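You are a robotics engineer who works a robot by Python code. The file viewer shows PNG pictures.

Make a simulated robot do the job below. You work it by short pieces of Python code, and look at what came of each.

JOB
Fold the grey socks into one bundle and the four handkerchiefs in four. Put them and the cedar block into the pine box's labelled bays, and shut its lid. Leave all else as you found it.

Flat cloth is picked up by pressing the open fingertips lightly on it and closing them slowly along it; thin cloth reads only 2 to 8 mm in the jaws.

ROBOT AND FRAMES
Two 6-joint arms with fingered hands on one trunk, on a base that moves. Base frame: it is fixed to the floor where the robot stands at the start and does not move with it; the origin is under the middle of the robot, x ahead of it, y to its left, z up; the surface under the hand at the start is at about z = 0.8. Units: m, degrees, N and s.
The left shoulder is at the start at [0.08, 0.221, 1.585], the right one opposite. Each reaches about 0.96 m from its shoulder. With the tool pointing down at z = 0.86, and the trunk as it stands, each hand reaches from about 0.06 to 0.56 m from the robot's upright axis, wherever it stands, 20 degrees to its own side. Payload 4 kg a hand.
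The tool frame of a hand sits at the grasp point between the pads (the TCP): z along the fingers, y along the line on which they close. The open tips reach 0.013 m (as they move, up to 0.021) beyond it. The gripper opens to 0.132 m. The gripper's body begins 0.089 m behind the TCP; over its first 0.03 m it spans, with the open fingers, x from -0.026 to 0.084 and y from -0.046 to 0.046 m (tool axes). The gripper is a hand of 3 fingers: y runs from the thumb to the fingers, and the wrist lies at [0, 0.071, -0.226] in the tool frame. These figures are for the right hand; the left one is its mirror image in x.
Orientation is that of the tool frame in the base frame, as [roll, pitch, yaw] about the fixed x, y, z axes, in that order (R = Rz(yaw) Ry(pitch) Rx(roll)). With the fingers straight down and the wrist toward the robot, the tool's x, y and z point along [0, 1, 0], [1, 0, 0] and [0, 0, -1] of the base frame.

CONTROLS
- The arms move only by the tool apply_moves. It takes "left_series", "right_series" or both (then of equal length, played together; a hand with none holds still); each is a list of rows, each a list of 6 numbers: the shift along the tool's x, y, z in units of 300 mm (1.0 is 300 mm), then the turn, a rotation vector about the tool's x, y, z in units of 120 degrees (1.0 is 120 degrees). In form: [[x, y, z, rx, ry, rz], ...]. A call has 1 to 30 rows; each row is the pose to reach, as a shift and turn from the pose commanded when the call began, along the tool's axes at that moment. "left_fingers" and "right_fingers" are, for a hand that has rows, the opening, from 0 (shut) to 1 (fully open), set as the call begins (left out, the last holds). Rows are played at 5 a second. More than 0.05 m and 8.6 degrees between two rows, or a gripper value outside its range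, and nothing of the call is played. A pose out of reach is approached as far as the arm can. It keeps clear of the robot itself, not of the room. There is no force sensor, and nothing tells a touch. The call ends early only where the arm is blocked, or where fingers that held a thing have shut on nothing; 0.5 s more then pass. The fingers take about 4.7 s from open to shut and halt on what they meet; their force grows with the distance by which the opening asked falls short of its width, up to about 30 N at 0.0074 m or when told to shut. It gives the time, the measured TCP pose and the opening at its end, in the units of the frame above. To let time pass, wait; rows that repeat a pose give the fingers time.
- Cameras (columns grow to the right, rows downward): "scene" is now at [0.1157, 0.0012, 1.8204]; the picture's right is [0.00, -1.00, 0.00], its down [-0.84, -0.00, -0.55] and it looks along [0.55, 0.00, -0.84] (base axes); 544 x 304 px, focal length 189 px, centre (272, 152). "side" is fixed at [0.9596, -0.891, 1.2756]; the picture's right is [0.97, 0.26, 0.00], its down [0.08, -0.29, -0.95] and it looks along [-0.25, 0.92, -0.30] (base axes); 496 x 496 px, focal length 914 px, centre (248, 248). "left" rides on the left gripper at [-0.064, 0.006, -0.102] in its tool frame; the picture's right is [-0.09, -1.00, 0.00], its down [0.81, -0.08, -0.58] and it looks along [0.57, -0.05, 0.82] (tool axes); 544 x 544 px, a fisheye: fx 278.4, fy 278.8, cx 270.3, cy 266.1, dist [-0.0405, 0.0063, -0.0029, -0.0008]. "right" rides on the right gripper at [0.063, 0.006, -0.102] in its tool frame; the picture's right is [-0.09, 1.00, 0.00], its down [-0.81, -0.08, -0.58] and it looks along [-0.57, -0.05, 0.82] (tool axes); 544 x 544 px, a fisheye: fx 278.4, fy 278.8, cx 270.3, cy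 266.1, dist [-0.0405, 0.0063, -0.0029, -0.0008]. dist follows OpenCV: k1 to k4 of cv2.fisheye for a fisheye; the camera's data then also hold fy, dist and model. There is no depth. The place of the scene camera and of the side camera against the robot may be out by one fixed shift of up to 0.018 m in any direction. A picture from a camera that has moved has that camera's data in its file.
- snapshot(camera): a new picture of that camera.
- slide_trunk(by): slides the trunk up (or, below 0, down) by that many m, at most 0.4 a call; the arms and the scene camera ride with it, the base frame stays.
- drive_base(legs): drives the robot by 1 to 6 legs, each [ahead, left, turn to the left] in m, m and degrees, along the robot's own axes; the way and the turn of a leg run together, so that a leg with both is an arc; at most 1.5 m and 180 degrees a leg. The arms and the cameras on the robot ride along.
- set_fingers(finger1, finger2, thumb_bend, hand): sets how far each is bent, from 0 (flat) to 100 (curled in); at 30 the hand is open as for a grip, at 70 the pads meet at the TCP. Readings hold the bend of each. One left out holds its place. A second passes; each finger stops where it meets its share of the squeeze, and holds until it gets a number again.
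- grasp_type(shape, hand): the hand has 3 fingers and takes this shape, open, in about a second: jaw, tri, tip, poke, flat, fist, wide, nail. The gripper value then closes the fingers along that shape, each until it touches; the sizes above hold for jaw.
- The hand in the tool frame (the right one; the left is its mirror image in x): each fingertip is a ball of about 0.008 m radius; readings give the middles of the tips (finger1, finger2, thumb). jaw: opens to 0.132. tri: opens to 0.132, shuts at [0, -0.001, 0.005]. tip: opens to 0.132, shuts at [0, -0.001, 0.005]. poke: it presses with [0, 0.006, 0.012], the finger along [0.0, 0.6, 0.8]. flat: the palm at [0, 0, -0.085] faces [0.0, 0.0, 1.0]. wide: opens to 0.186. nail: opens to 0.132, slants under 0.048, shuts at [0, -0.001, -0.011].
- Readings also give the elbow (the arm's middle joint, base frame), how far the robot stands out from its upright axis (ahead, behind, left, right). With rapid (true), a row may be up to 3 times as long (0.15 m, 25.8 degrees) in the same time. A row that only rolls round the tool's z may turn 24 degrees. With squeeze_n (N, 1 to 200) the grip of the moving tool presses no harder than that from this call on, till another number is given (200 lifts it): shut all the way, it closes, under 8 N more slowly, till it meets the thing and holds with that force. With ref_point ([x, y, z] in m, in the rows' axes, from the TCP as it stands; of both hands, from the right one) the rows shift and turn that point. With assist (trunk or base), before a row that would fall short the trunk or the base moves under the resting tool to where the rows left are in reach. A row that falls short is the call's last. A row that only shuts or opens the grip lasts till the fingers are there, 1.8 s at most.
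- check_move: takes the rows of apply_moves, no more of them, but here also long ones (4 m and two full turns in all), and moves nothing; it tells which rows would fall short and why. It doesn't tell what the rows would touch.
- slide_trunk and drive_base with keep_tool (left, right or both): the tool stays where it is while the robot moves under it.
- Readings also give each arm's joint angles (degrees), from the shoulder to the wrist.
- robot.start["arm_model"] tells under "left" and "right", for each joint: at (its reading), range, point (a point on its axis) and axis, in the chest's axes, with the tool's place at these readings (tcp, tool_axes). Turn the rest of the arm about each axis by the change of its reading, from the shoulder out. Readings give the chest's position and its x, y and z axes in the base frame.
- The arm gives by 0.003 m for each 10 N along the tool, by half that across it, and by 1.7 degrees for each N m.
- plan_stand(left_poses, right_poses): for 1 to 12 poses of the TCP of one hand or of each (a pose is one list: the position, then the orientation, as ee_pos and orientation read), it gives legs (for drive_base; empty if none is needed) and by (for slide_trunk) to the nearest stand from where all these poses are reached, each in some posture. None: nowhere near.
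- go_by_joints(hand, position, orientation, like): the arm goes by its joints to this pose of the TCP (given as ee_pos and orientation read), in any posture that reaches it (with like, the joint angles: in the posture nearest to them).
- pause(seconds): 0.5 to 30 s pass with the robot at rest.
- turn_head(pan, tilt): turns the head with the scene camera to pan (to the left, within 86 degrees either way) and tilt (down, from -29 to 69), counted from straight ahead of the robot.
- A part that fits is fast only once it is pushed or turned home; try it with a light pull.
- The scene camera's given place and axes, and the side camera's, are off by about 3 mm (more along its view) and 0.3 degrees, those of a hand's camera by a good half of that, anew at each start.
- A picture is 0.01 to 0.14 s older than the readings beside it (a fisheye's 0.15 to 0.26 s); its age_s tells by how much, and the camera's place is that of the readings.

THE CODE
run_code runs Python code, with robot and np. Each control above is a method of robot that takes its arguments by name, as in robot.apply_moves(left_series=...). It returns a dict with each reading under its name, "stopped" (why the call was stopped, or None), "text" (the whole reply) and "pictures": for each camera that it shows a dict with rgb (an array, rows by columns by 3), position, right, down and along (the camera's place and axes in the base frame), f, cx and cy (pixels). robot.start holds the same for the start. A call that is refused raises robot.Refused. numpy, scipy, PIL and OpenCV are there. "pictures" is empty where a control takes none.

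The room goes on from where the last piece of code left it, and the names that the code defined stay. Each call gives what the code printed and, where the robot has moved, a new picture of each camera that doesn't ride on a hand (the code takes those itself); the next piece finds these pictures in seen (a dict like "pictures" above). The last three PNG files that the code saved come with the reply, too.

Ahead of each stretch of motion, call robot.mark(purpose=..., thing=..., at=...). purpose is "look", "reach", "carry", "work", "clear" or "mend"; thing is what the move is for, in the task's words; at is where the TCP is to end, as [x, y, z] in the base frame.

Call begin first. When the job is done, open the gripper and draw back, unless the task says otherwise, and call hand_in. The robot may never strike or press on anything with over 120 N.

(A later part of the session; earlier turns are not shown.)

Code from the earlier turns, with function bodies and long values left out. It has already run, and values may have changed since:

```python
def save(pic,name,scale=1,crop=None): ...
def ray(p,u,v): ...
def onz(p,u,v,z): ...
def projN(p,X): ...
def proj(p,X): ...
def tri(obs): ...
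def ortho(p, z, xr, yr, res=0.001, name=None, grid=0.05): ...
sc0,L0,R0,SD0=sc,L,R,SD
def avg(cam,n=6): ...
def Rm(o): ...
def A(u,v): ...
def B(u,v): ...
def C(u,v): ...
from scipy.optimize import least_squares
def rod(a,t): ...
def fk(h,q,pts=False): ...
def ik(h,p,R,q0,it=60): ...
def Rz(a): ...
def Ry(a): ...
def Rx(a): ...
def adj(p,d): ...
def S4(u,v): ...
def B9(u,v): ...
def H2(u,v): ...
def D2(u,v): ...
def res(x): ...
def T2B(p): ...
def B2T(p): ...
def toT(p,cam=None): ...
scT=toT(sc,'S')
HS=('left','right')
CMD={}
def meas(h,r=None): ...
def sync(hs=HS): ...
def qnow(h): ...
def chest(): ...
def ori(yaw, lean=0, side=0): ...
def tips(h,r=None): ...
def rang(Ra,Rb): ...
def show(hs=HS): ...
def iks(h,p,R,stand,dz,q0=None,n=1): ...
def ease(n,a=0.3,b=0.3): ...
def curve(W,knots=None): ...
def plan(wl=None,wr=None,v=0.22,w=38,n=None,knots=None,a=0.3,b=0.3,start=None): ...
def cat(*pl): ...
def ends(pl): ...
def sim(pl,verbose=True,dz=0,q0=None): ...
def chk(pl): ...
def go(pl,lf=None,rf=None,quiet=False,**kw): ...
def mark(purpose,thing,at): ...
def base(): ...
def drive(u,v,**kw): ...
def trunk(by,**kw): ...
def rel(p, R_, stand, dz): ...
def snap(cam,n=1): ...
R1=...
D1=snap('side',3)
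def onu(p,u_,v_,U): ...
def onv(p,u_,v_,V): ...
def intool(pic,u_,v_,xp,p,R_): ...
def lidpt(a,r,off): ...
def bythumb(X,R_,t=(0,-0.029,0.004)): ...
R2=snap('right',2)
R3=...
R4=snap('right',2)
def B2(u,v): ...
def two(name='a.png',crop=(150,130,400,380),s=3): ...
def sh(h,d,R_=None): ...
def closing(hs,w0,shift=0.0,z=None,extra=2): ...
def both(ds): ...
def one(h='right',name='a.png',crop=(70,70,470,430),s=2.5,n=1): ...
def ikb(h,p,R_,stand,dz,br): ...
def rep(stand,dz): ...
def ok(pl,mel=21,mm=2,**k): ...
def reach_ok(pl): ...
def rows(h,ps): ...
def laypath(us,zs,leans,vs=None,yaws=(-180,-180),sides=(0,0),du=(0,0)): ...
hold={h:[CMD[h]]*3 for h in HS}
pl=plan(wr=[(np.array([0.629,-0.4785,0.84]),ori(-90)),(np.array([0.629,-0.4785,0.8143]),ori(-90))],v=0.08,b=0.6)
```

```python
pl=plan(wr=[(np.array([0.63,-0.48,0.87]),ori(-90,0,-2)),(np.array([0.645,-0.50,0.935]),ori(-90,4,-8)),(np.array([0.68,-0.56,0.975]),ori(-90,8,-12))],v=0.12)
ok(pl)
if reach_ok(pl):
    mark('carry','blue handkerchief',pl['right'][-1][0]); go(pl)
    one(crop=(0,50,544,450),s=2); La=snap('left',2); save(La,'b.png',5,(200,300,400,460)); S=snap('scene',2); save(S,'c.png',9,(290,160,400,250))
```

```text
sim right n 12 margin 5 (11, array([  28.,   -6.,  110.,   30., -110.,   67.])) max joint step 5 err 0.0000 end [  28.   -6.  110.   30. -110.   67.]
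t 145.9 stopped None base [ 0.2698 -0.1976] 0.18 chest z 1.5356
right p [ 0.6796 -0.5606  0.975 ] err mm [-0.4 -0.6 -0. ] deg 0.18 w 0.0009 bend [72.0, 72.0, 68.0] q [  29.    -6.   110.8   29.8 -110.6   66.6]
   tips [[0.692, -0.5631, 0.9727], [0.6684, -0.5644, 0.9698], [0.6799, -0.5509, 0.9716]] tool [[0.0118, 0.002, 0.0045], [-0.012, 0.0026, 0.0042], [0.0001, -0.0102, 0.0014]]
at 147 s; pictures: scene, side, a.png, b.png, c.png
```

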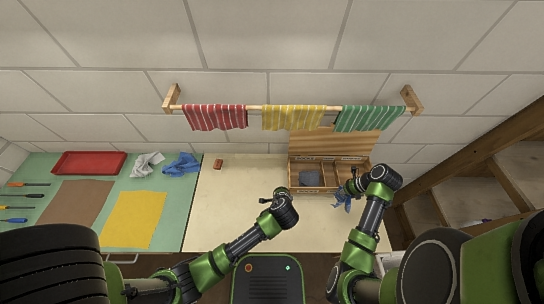

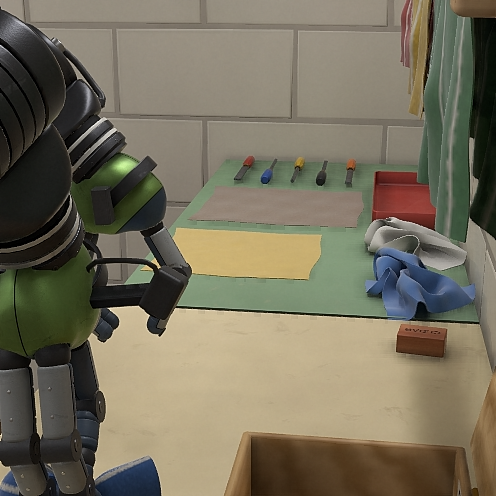

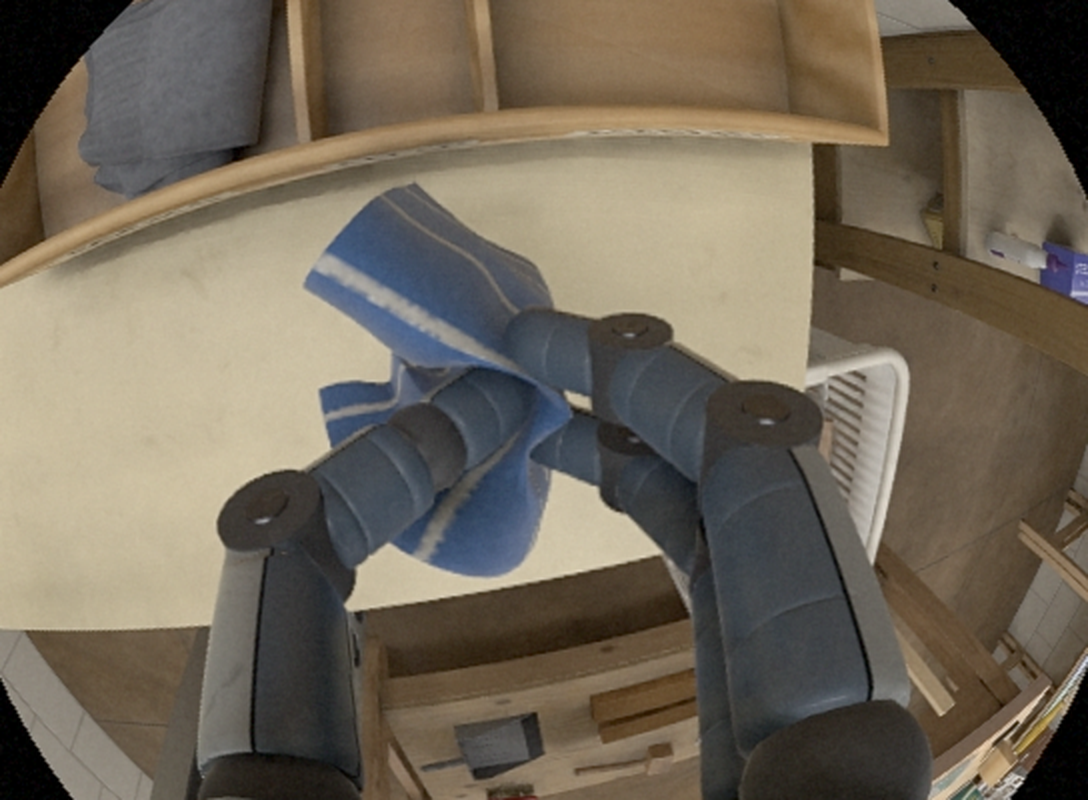

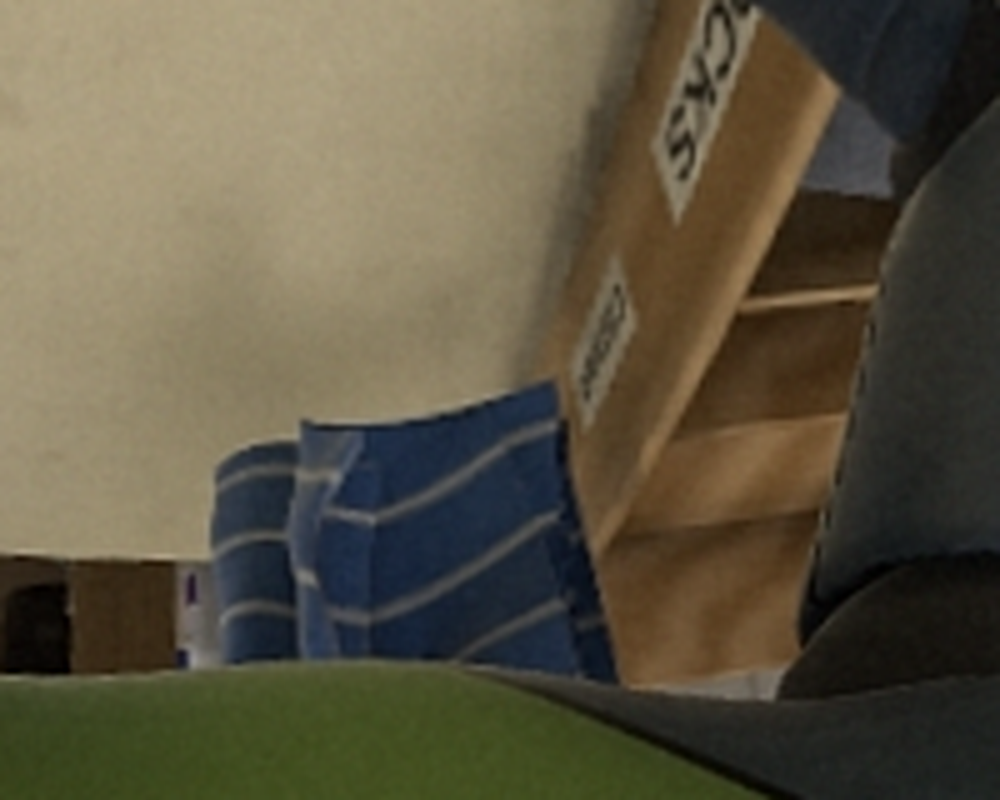

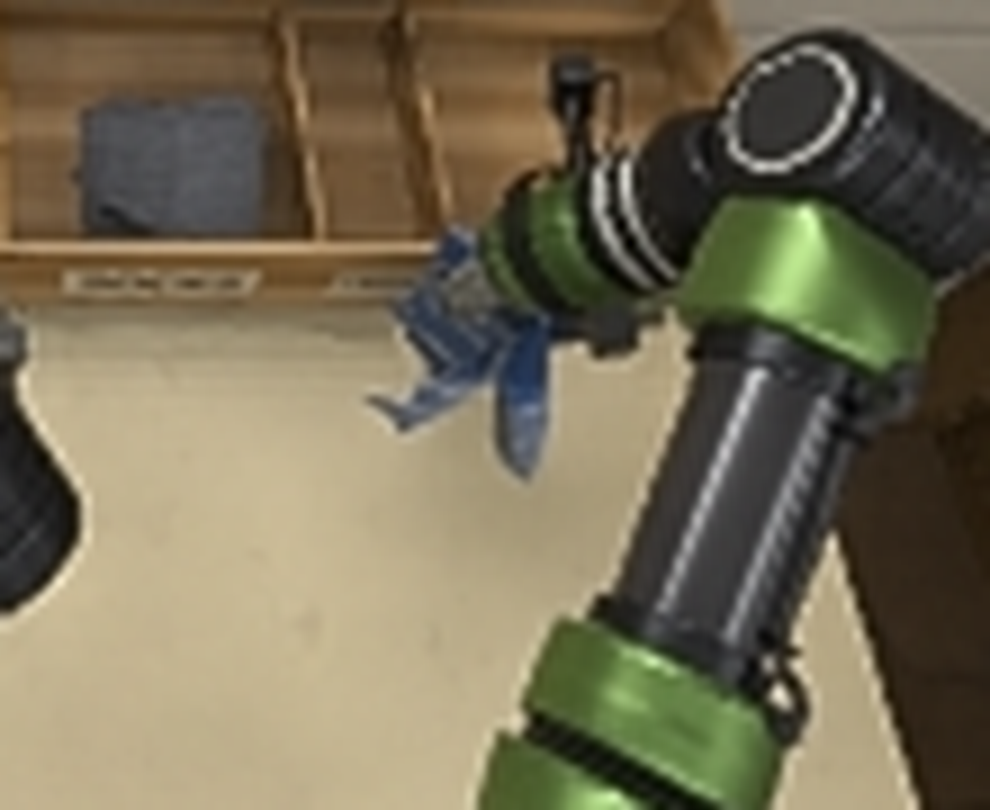

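```python
VB=-0.660
p1=plan(wr=[(np.array([0.66,-0.62,0.96]),ori(-135,6,-5)),(np.array([0.658,VB,0.938]),ori(-180,3))],v=0.15,w=42,b=0.2)
W=[(np.array([0.715,VB,0.922]),ori(-180,2)),(np.array([0.765,VB,0.909]),ori(-180,1)),(np.array([0.798,VB,0.882]),ori(-180,0)),(np.array([0.812,VB,0.856]),ori(-180,0)),(np.array([0.833,VB,0.837]),ori(-180,1)),(np.array([0.862,VB,0.830]),ori(-180,3))]
p2=plan(wr=W,v=0.085,start=ends(p1),a=0.15)
ok(cat(p1,p2))
if reach_ok(cat(p1,p2)):
    mark('carry','blue handkerchief',p2['right'][-1][0]); go(p1,quiet=True)
    one(crop=(0,50,544,450),s=2,name='b.png')
    go(p2)
    Ra=one(crop=(0,0,544,450),s=2); S=snap('scene',2); save(S,'c.png',9,(290,130,400,220))
```

```text
sim right n 32 margin 5 (0, array([  29.,   -6.,  110.,   30., -110.,   68.])) max joint step 7 err 0.0001 end [ 29.  24.  45.  35. -35. 128.]
t 154.7 stopped None base [ 0.2698 -0.1976] 0.18 chest z 1.5356
right p [ 0.8631 -0.6599  0.83  ] err mm [ 1.1  0.1 -0. ] deg 0.34 w 0.0008 bend [72.0, 73.0, 68.0] q [ 29.3  23.4  46.4  35.2 -36.  127.8]
   tips [[0.8614, -0.6717, 0.8254], [0.8609, -0.6484, 0.8258], [0.8724, -0.6597, 0.8284]] tool [[0.0118, 0.002, 0.0045], [-0.0115, 0.0023, 0.0041], [-0.0001, -0.0092, 0.0021]]
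at 155 s; pictures: scene, side, b.png, a.png, c.png
```

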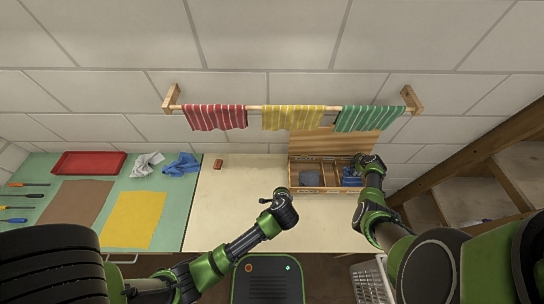

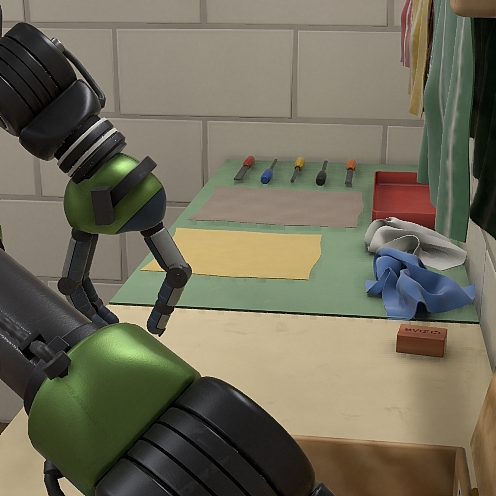

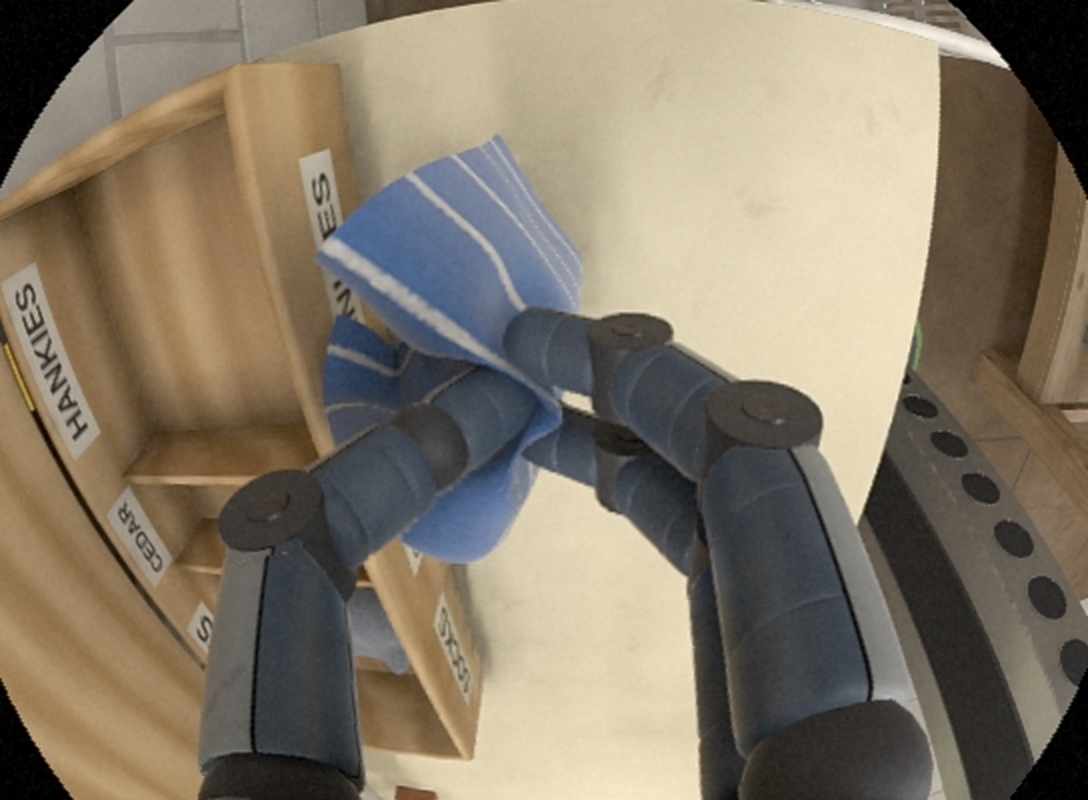

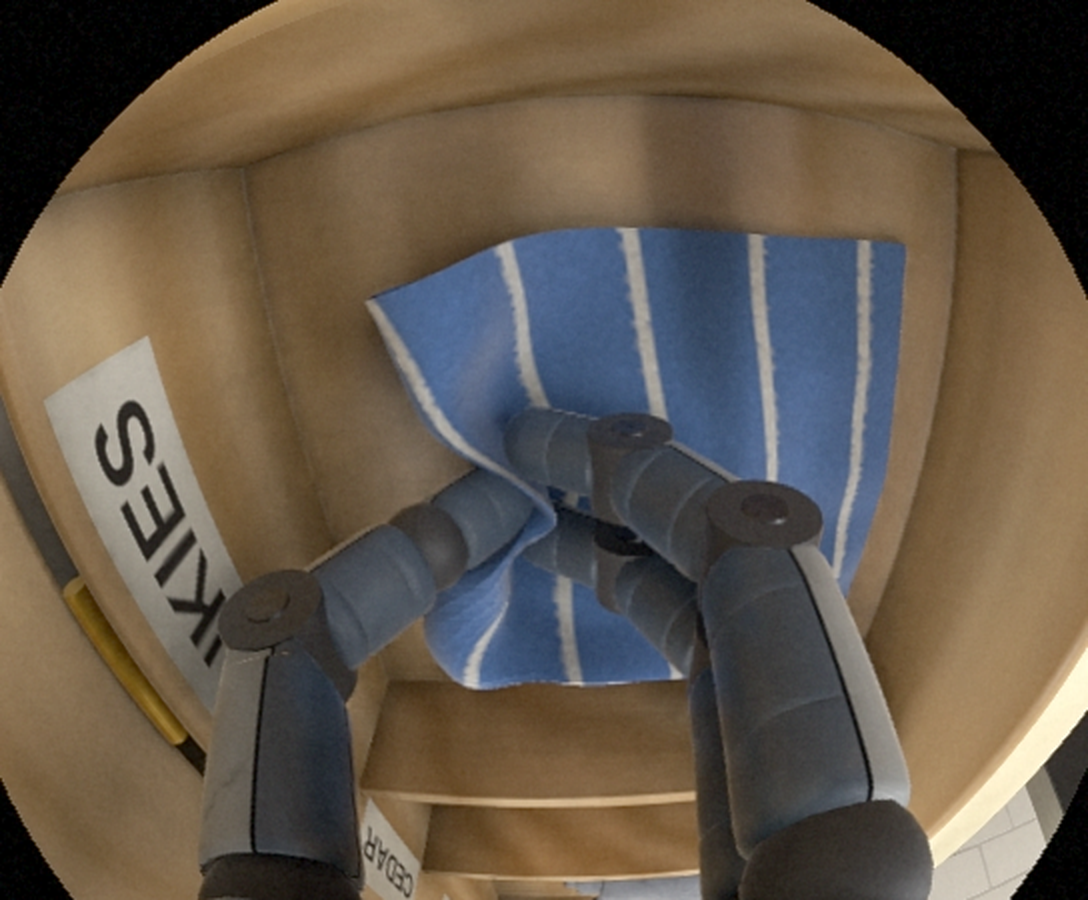

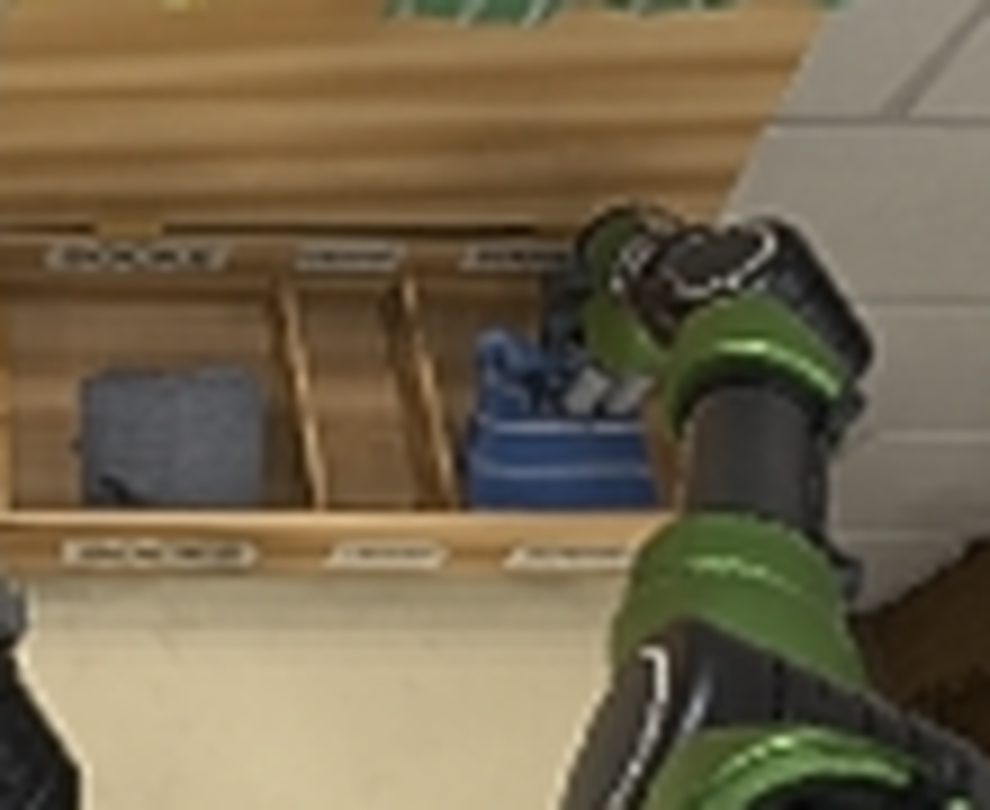

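```python
p0,Rr=CMD['right']
pl=cat({'right':[(p0,Rr)]*4},plan(wr=[(p0+[0.005,0,0.012],ori(-180,5)),(p0+[0.012,0,0.035],ori(-180,8)),(p0+[0.0,0,0.07],ori(-180,10)),(np.array([0.82,VB,0.95]),ori(-176,10))],v=0.09,a=0.4))
if reach_ok(pl):
    mark('clear','blue handkerchief',pl['right'][-1][0]); go(pl,rf=0.028)
    Ra=one(crop=(0,0,544,450),s=2,n=2); S=snap('scene',3); save(S,'c.png',6,(160,70,440,170)); ortho(Ra,0.815,(0.72,0.95),(-0.78,-0.52),0.0003,'b.png')
```

```text
t 158.8 stopped None base [ 0.2698 -0.1976] 0.18 chest z 1.5356
right p [ 0.82   -0.66    0.9493] err mm [-0.  -0.  -0.7] deg 0.26 w 0.0281 bend [61.0, 61.0, 62.0] q [ 34.4   8.1  86.6  34.5 -56.4 131.8]
   tips [[0.8005, -0.6737, 0.9401], [0.7981, -0.6494, 0.9402], [0.8434, -0.6585, 0.9495]] tool [[0.0121, 0.0217, 0.0056], [-0.0123, 0.0223, 0.0051], [0.0001, -0.0231, 0.004]]
at 159 s; pictures: scene, side, a.png, c.png, b.png
```

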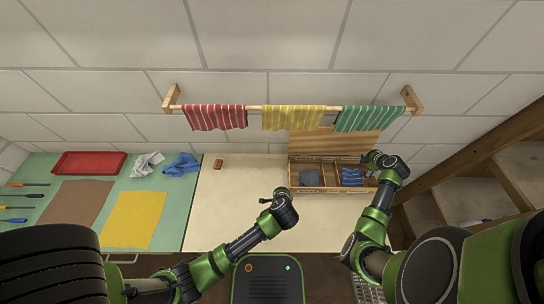

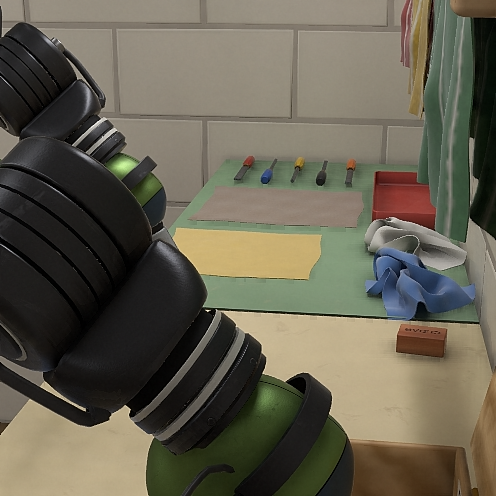

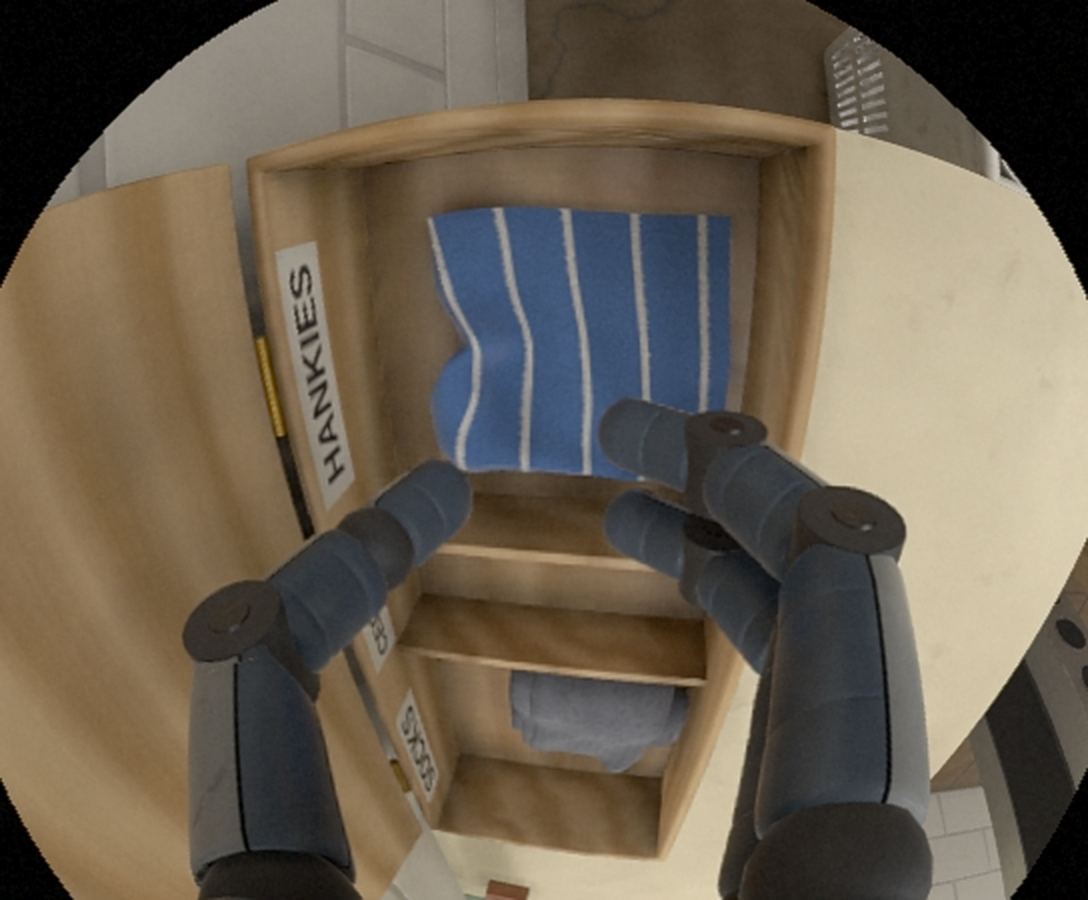

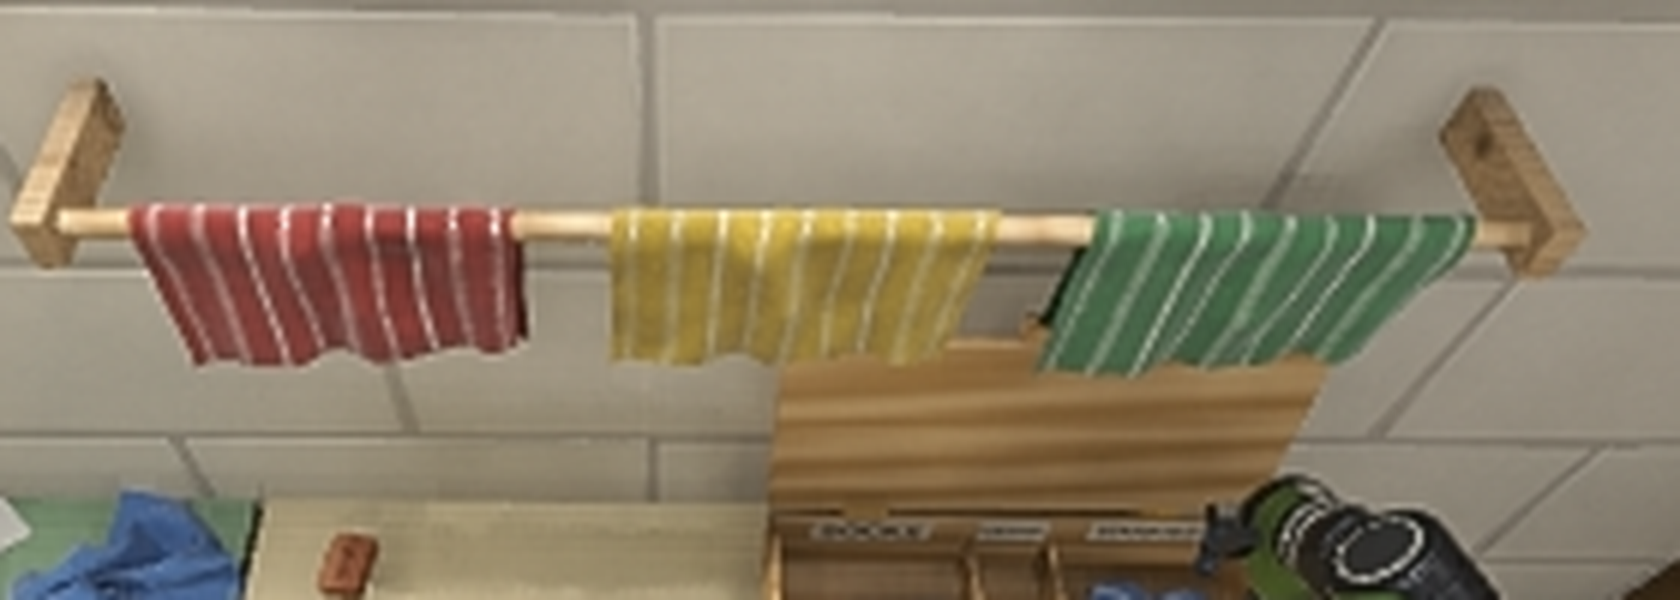

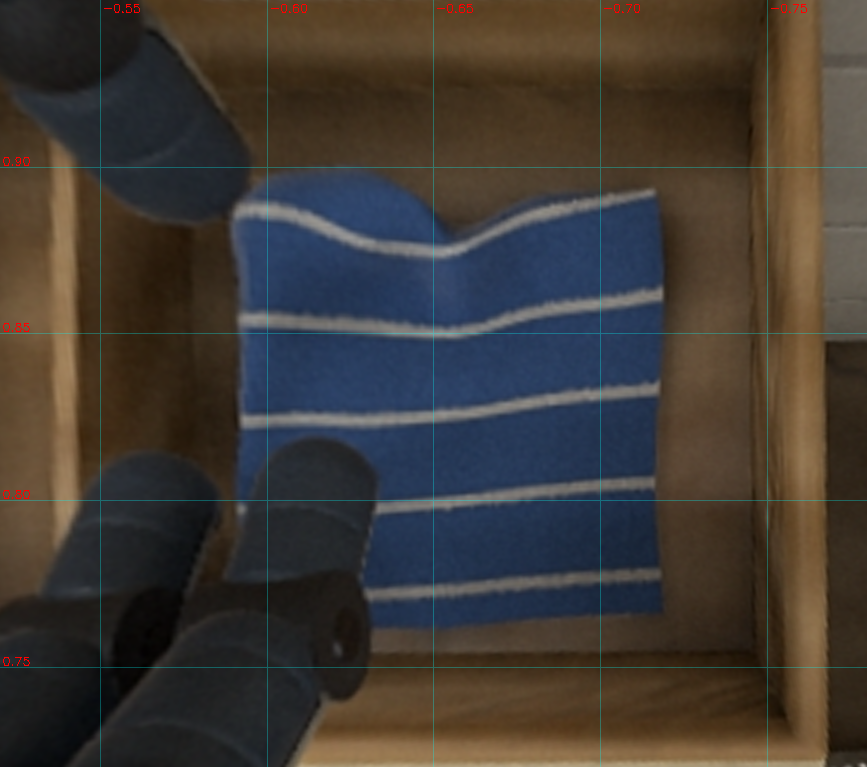

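```python
obs=[(scT,200+u/7,40+v/7) for u,v in ((120,256),(550,231),(975,206),(1362,183))]+[(S,160+u/6,70+v/6) for u,v in ((95,222),(565,226),(1045,230),(1500,235))]
obs+=[(R1,*H2(1032,225)),(R1,*H2(975,528)),(R3,*H2(1022,205)),(R3,*H2(947,578)),(R2,*H2(1010,560))]
def rres(x):
    a=np.array([x[0],-0.3,x[1]]); d=np.array([x[2],1,0.]); d/=np.linalg.norm(d); out=[]
    for p,u_,v_ in obs:
        o,r=ray(p,u_,v_); n=np.cross(d,r); out.append((o-a)@n/np.linalg.norm(n))
    return np.array(out)
s=least_squares(rres,[0.88,1.28,0]); print(s.x,(rres(s.x)*1000).round(1))
UR,ZR=s.x[:2]
for nm,a_,b_ in (('red',130,518),('yellow',610,1000),('green',1093,1476)):
    print(nm,onu(S,160+a_/6,70+222/6,UR).round(3),onu(S,160+b_/6,70+228/6,UR).round(3))
print('bracket',onu(S,160+58/6,70+222/6,UR).round(3),onu(S,160+1530/6,70+235/6,UR).round(3))
print('green R3',onu(R3,*H2(1035,248),UR-0.008).round(3),onu(R3,*H2(966,563),UR-0.008).round(3))
print('rod dia',np.linalg.norm(onu(R3,*H2(1010,205),UR)-onu(R3,*H2(1034,207),UR)))
```

```text
[ 8.84795163e-01  1.27616556e+00 -2.12115818e-04] [-0.8 -0.4 -0.1  0.1  0.7  0.4 -0.   0.3  0.1 -0.6  0.2 -1.4  2. ]
red [0.885 0.114 1.275] [ 0.885 -0.117  1.274]
yellow [ 0.885 -0.173  1.279] [ 0.885 -0.406  1.277]
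green [ 0.885 -0.46   1.283] [ 0.885 -0.69   1.281]
bracket [0.885 0.158 1.275] [ 0.885 -0.726  1.276]
green R3 [ 0.877 -0.462  1.282] [ 0.877 -0.691  1.284]
rod dia 0.027408105290761625
at 159 s; pictures: none, as the robot has not moved
```

```python
oL=ori(-180,10); oR=ori(-174,10)
WL=[(np.array([0.69,-0.35,1.08]),ori(-180,12)),(np.array([0.75,-0.45,1.27]),ori(-180,17)),(np.array([0.81,-0.485,1.335]),ori(-180,15)),(np.array([0.876,-0.493,1.325]),oL)]
WR=[(np.array([0.775,-0.66,1.06]),ori(-174,14)),(np.array([0.77,-0.66,1.27]),ori(-172,20)),(np.array([0.815,-0.659,1.335]),ori(-173,16)),(np.array([0.876,-0.658,1.325]),oR)]
pl=plan(WL,WR,v=0.22)
ok(pl)
if reach_ok(pl):
    mark('reach','green handkerchief',pl['right'][-1][0]); go(pl,lf=0.036,rf=0.036)
    La=snap('left',2); Ra=snap('right',2); save(La,'a.png',2); save(Ra,'b.png',2)
```

```text
sim left n 18 margin 21 (12, array([ -59.,   45.,   88.,  -46.,  -94., -141.])) max joint step 7 err 0.0001 end [ -51.   62.   58.  -36.  -85. -138.]
sim right n 18 margin 11 (13, array([  37.,   32.,  123.,   35., -104.,  160.])) max joint step 7 err 0.0001 end [  30.   39.  108.   27. -101.  160.]
t 163.7 stopped None base [ 0.2698 -0.1976] 0.18 chest z 1.5356
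left p [ 0.876  -0.4949  1.3242] err mm [-0.  -1.9 -0.8] deg 0.31 w 0.0352 bend [59.0, 59.0, 60.0] q [ -51.3   61.7   59.6  -37.1  -85.6 -138. ]
   tips [[0.8511, -0.4831, 1.3147], [0.8515, -0.5065, 1.3146], [0.9028, -0.495, 1.3248]] tool [[-0.0117, 0.0262, 0.0051], [0.0117, 0.0258, 0.0051], [0.0002, -0.0265, 0.0041]]
right p [ 0.8755 -0.6587  1.3244] err mm [-0.5 -0.7 -0.6] deg 0.50 w 0.0355 bend [59.0, 59.0, 59.0] q [  30.8   38.9  108.9   27.7 -102.   160.1]
   tips [[0.8522, -0.674, 1.3151], [0.8487, -0.6496, 1.3148], [0.903, -0.6557, 1.3252]] tool [[0.0126, 0.0261, 0.0049], [-0.0121, 0.0269, 0.0048], [0.0, -0.0274, 0.0041]]
at 164 s; pictures: scene, side, a.png, b.png
```

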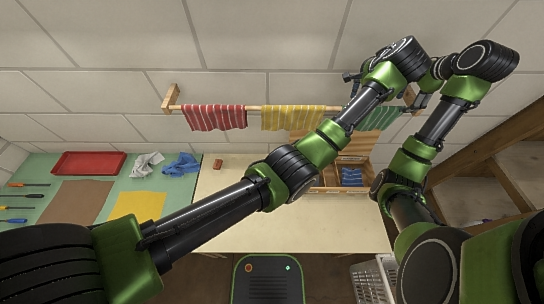

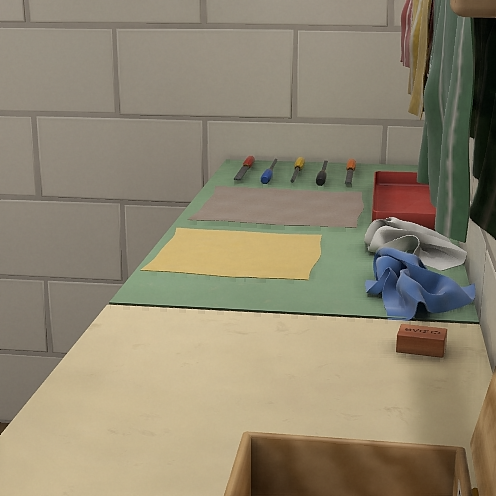

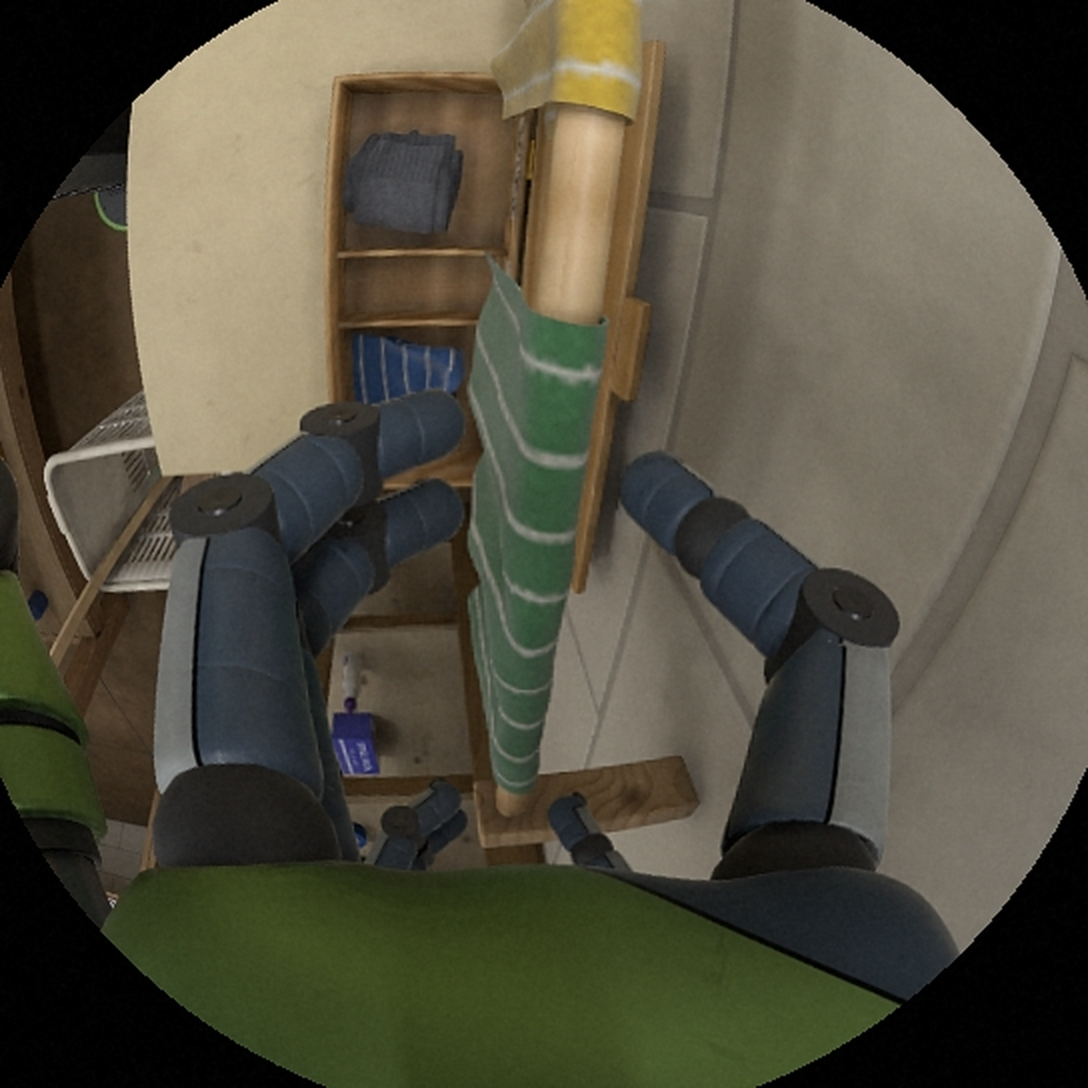

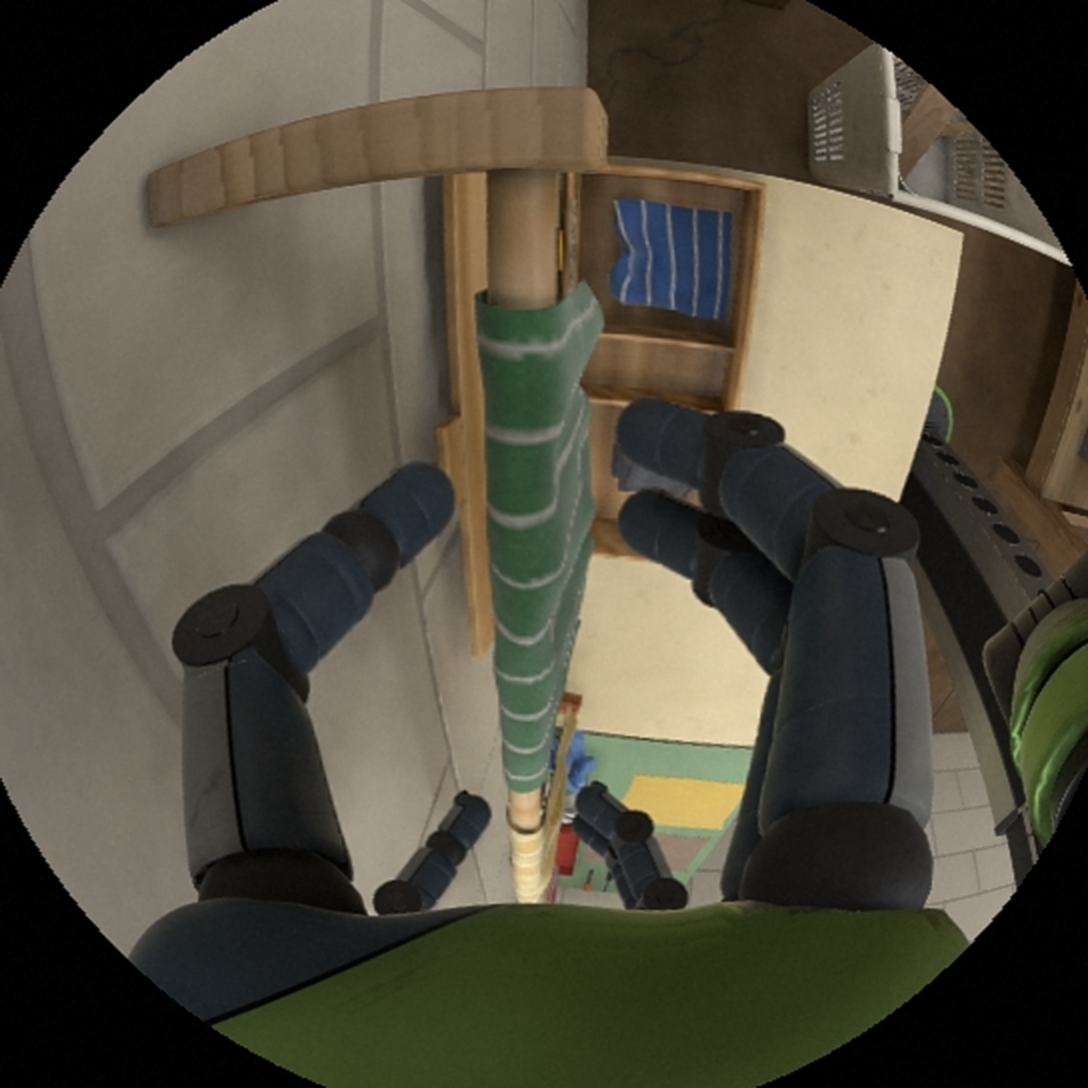

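```python
for P_,q1,q2 in ((La,(544,200),(614,205)),(La,(535,300),(603,305)),(Ra,(488,230),(556,230))):
    a_,b_=onz(P_,*H2(*q1),ZR),onz(P_,*H2(*q2),ZR); print(((a_+b_)/2).round(4),np.abs(a_[0]-b_[0]).round(4))
print('edges',onz(La,*H2(565,320),ZR+0.01).round(3),onz(Ra,*H2(520,309),ZR+0.01).round(3))
print('front hem left',tri([(R4,*H2(1006,211)),(La,*H2(487,253)),(R3,*H2(892,203))]))
for U in (0.885,0.895,0.905): print('back hem left',onu(R4,*H2(957,205),U).round(3))
print('R4 pos',R4['position'])
for V in (-0.46,-0.47): print(onv(R4,*H2(957,205),V).round(3),onv(R4,*H2(1006,211),V).round(3))
save(R2,'a.png',6,(440,90,544,300)); save(D1,'b.png',5,(400,0,496,260))
```

```text
[ 0.8878 -0.4319  1.2762] 0.0188
[ 0.8882 -0.4606  1.2762] 0.0191
[ 0.8905 -0.7123  1.2762] 0.0183
edges [ 0.885 -0.463  1.286] [ 0.889 -0.692  1.286]
front hem left (array([ 0.87603874, -0.46117577,  1.15763323]), [0.001158484351027332, 0.0005936893074948989, 0.000684817746776385])
back hem left [ 0.885 -0.464  1.151]
back hem left [ 0.895 -0.463  1.167]
back hem left [ 0.905 -0.462  1.184]
R4 pos [ 0.82704501 -0.46844589  1.0523    ]
[ 0.928 -0.46   1.224] [ 0.891 -0.46   1.187]
[ 0.808 -0.47   1.021] [ 0.815 -0.47   1.028]
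at 164 s; pictures: a.png, b.png
```

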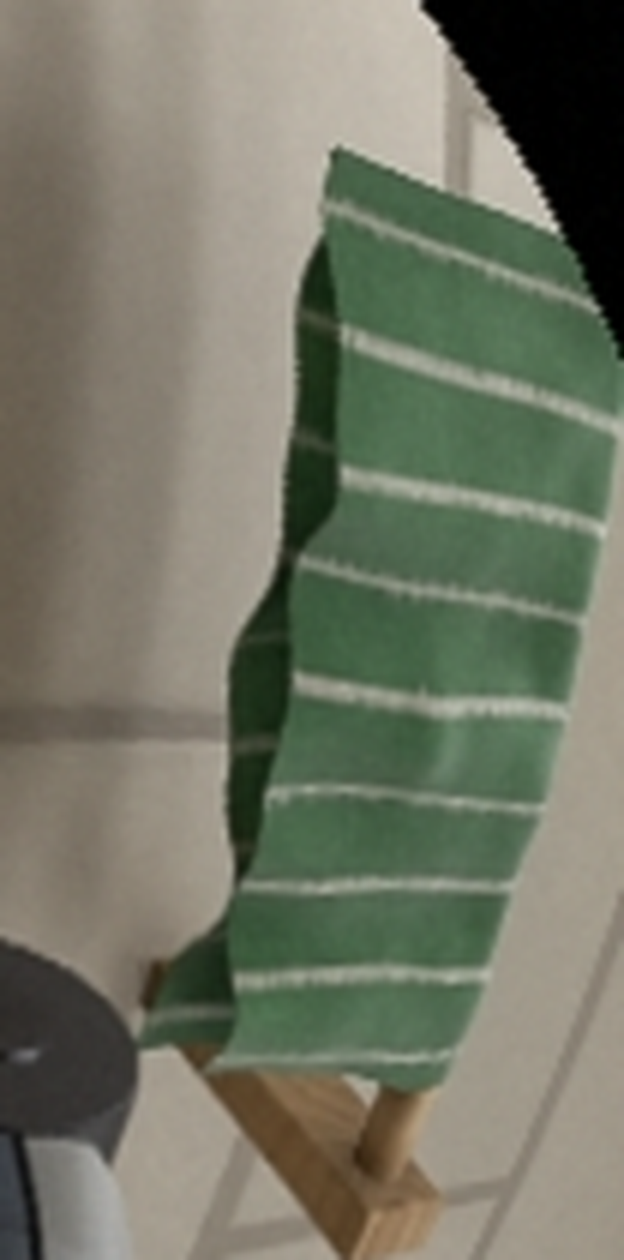

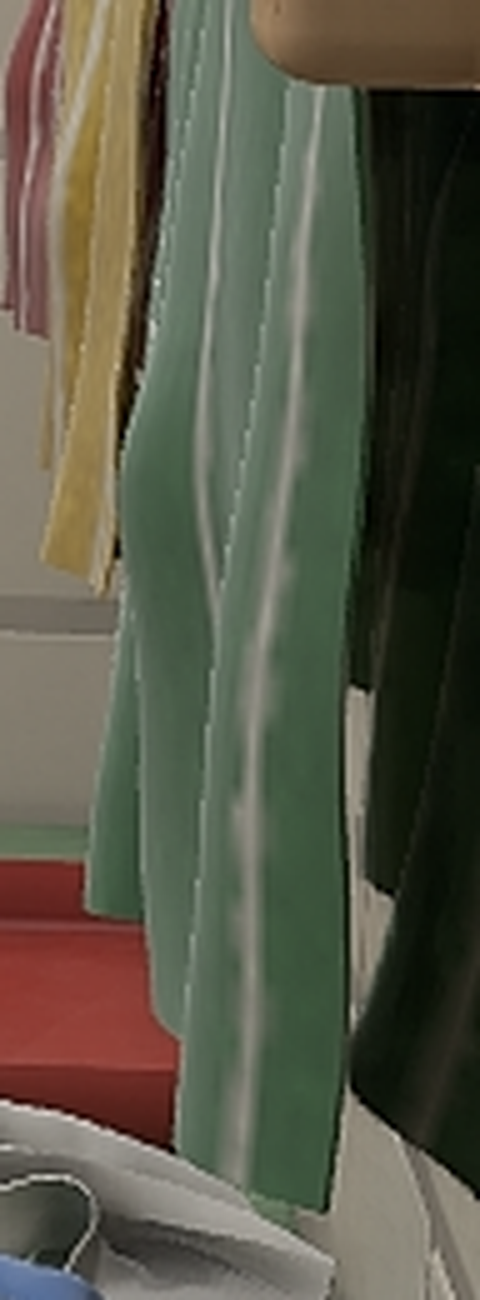

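```python
print('back left',tri([(R4,*H2(957,205)),(D1,400+362/5,689/5)]))
print('front left',tri([(R4,*H2(1006,211)),(D1,400+88/5,913/5)]))
print('front right',tri([(R2,440+210/6-.5,90+1068/6-.5),(D1,400+328/5,1210/5)]))
for V in (-0.68,-0.69,-0.70): print('back right',onv(R2,440+140/6-.5,90+1047/6-.5,V).round(3),onv(R1,*H2(880,488),V).round(3))
print('back hem side',[onv(D1,400+352/5,1085/5,V).round(3) for V in (-0.62,-0.65)],[onv(D1,400+478/5,1195/5,V).round(3) for V in (-0.66,-0.68)])
# stripe spacing on the rod
print([onz(Ra,*H2(520,y),ZR+0.011)[1].round(4) for y in (309,352,438,523,586,641,682,718,752,781,792)])
print('yellow near',tri([(sc0 and scT,200+878/7,40+352/7),(D1,400+105/5,592/5)]),'far',tri([(scT,200+580/7,40+376/7),(D1,400+42/5,467/5)]))
print('red far',tri([(scT,200+190/7,40+410/7),(D1,400+3/5,308/5)]))
print('hems now',[onu(S,160+a_/6,70+b_/6,0.876).round(3) for a_,b_ in ((192,364),(520,350),(612,362),(940,362),(1038,372),(1360,360))])
```

```text
back left (array([ 0.89967093, -0.46245363,  1.17476612]), [0.00031934475631472195, 0.0003193447563146669])
front left (array([ 0.87097533, -0.462425  ,  1.14682648]), [0.0008755283510472013, 0.0008755283510471781])
front right (array([ 0.87970877, -0.67615761,  1.17536358]), [0.0007264275879537026, 0.0007264275879535865])
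back right [ 0.896 -0.68   1.163] [ 0.892 -0.68   1.166]
back right [ 0.909 -0.69   1.175] [ 0.909 -0.69   1.175]
back right [ 0.921 -0.7    1.187] [ 0.927 -0.7    1.184]
back hem side [array([ 0.886, -0.62 ,  1.17 ]), array([ 0.883, -0.65 ,  1.178])] [array([ 0.892, -0.66 ,  1.173]), array([ 0.889, -0.68 ,  1.179])]
[np.float64(-0.692), np.float64(-0.6803), np.float64(-0.655), np.float64(-0.6262), np.float64(-0.6007), np.float64(-0.5738), np.float64(-0.5498), np.float64(-0.5246), np.float64(-0.4959), np.float64(-0.4664), np.float64(-0.4535)]
yellow near (array([ 0.87211646, -0.38932684,  1.17199745]), [0.0017577466542222386, 0.0017577466542218249]) far (array([ 0.87237174, -0.16977625,  1.16193051]), [0.003127189360384459, 0.0031271893603845515])
red far (array([0.86848554, 0.11142919, 1.15988468]), [0.0020512344598897793, 0.002051234459889458])
hems now [array([0.876, 0.117, 1.153]), array([ 0.876, -0.109,  1.171]), array([ 0.876, -0.17 ,  1.16 ]), array([ 0.876, -0.393,  1.163]), array([ 0.876, -0.462,  1.153]), array([ 0.876, -0.676,  1.169])]
at 164 s; pictures: none, as the robot has not moved
```

```python
def rodpose(V,R_,U,hgt=0.0): return (np.array([U,V,ZR])-R_[:,2]*(0.0045+hgt),R_)
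oL=ori(-180,14); oR=ori(-175,13)
gL=lambda hgt:rodpose(-0.4935,oL,0.888,hgt); gR=lambda hgt:rodpose(-0.659,oR,0.8895,hgt)
pl=plan([gL(0.025),gL(-0.003)],[gR(0.025),gR(-0.003)],v=0.06,b=0.5)
ok(pl)
if reach_ok(pl):
    mark('reach','green handkerchief',pl['right'][-1][0]); go(pl)
    two(name='b.png',crop=(130,110,420,400),s=2.5)
    hs_=[-0.003]*4+list(np.linspace(-0.001,0.010,7))+list(np.linspace(0.011,0.019,8))+[0.020]
    pl={'left':[gL(x) for x in hs_],'right':[gR(x) for x in hs_]}
    mark('work','green handkerchief',pl['right'][-1][0]); go(pl,lf=0,rf=0,squeeze_n=8)
    two(crop=(130,110,420,400),s=2.5)
```

```text
sim left n 6 margin 31 (0, array([ -51.,   61.,   60.,  -37.,  -84., -138.])) max joint step 2 err 0.0001 end [ -51.   57.   59.  -40.  -79. -135.]
sim right n 6 margin 12 (0, array([  30.,   38.,  109.,   27., -100.,  160.])) max joint step 3 err 0.0001 end [ 30.  33. 107.  26. -92. 158.]
t 165.3 stopped None base [ 0.2698 -0.1976] 0.18 chest z 1.5356
left p [ 0.8873 -0.4949  1.2771] err mm [-0.4 -1.4 -0.5] deg 0.23 w 0.0352 bend [59.0, 59.0, 60.0] q [ -51.4   56.9   59.5  -40.1  -79.  -134.3]
   tips [[0.863, -0.4833, 1.2658], [0.8635, -0.5067, 1.266], [0.914, -0.495, 1.2795]] tool [[-0.0117, 0.0262, 0.0051], [0.0117, 0.0258, 0.0051], [0.0002, -0.0265, 0.0041]]
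right p [ 0.8884 -0.6596  1.2773] err mm [-0.8 -0.6 -0.3] deg 0.47 w 0.0355 bend [59.0, 59.0, 59.0] q [ 30.6  33.1 107.8  27.4 -93.  157.5]
   tips [[0.8653, -0.6746, 1.2669], [0.8623, -0.6501, 1.2664], [0.9159, -0.6571, 1.2795]] tool [[0.0126, 0.0261, 0.0049], [-0.0121, 0.0269, 0.0048], [0.0, -0.0274, 0.0041]]
t 171.8 stopped None base [ 0.2699 -0.1977] 0.18 chest z 1.5356
left p [ 0.8812 -0.4951  1.3017] err mm [-0.9 -1.6  1.8] deg 0.27 w 0.0023 bend [71.0, 72.0, 68.0] q [ -51.8   58.1   61.3  -40.3  -81.4 -136. ]
   tips [[0.8765, -0.4833, 1.296], [0.8796, -0.5075, 1.2961], [0.8917, -0.4945, 1.3018]] tool [[-0.0118, 0.0059, 0.0044], [0.0124, 0.003, 0.005], [-0.0005, -0.0102, 0.0025]]
right p [ 0.883  -0.6604  1.3019] err mm [-1.  -1.4  1.9] deg 0.33 w 0.003 bend [71.0, 71.0, 76.0] q [ 30.8  35.2 109.2  27.5 -95.9 158.8]
   tips [[0.8792, -0.6724, 1.2962], [0.8769, -0.6492, 1.2956], [0.8906, -0.6599, 1.3018]] tool [[0.0115, 0.006, 0.0047], [-0.0118, 0.0063, 0.0047], [0.0002, -0.0074, 0.0018]]
at 172 s; pictures: scene, side, b.png, a.png
```

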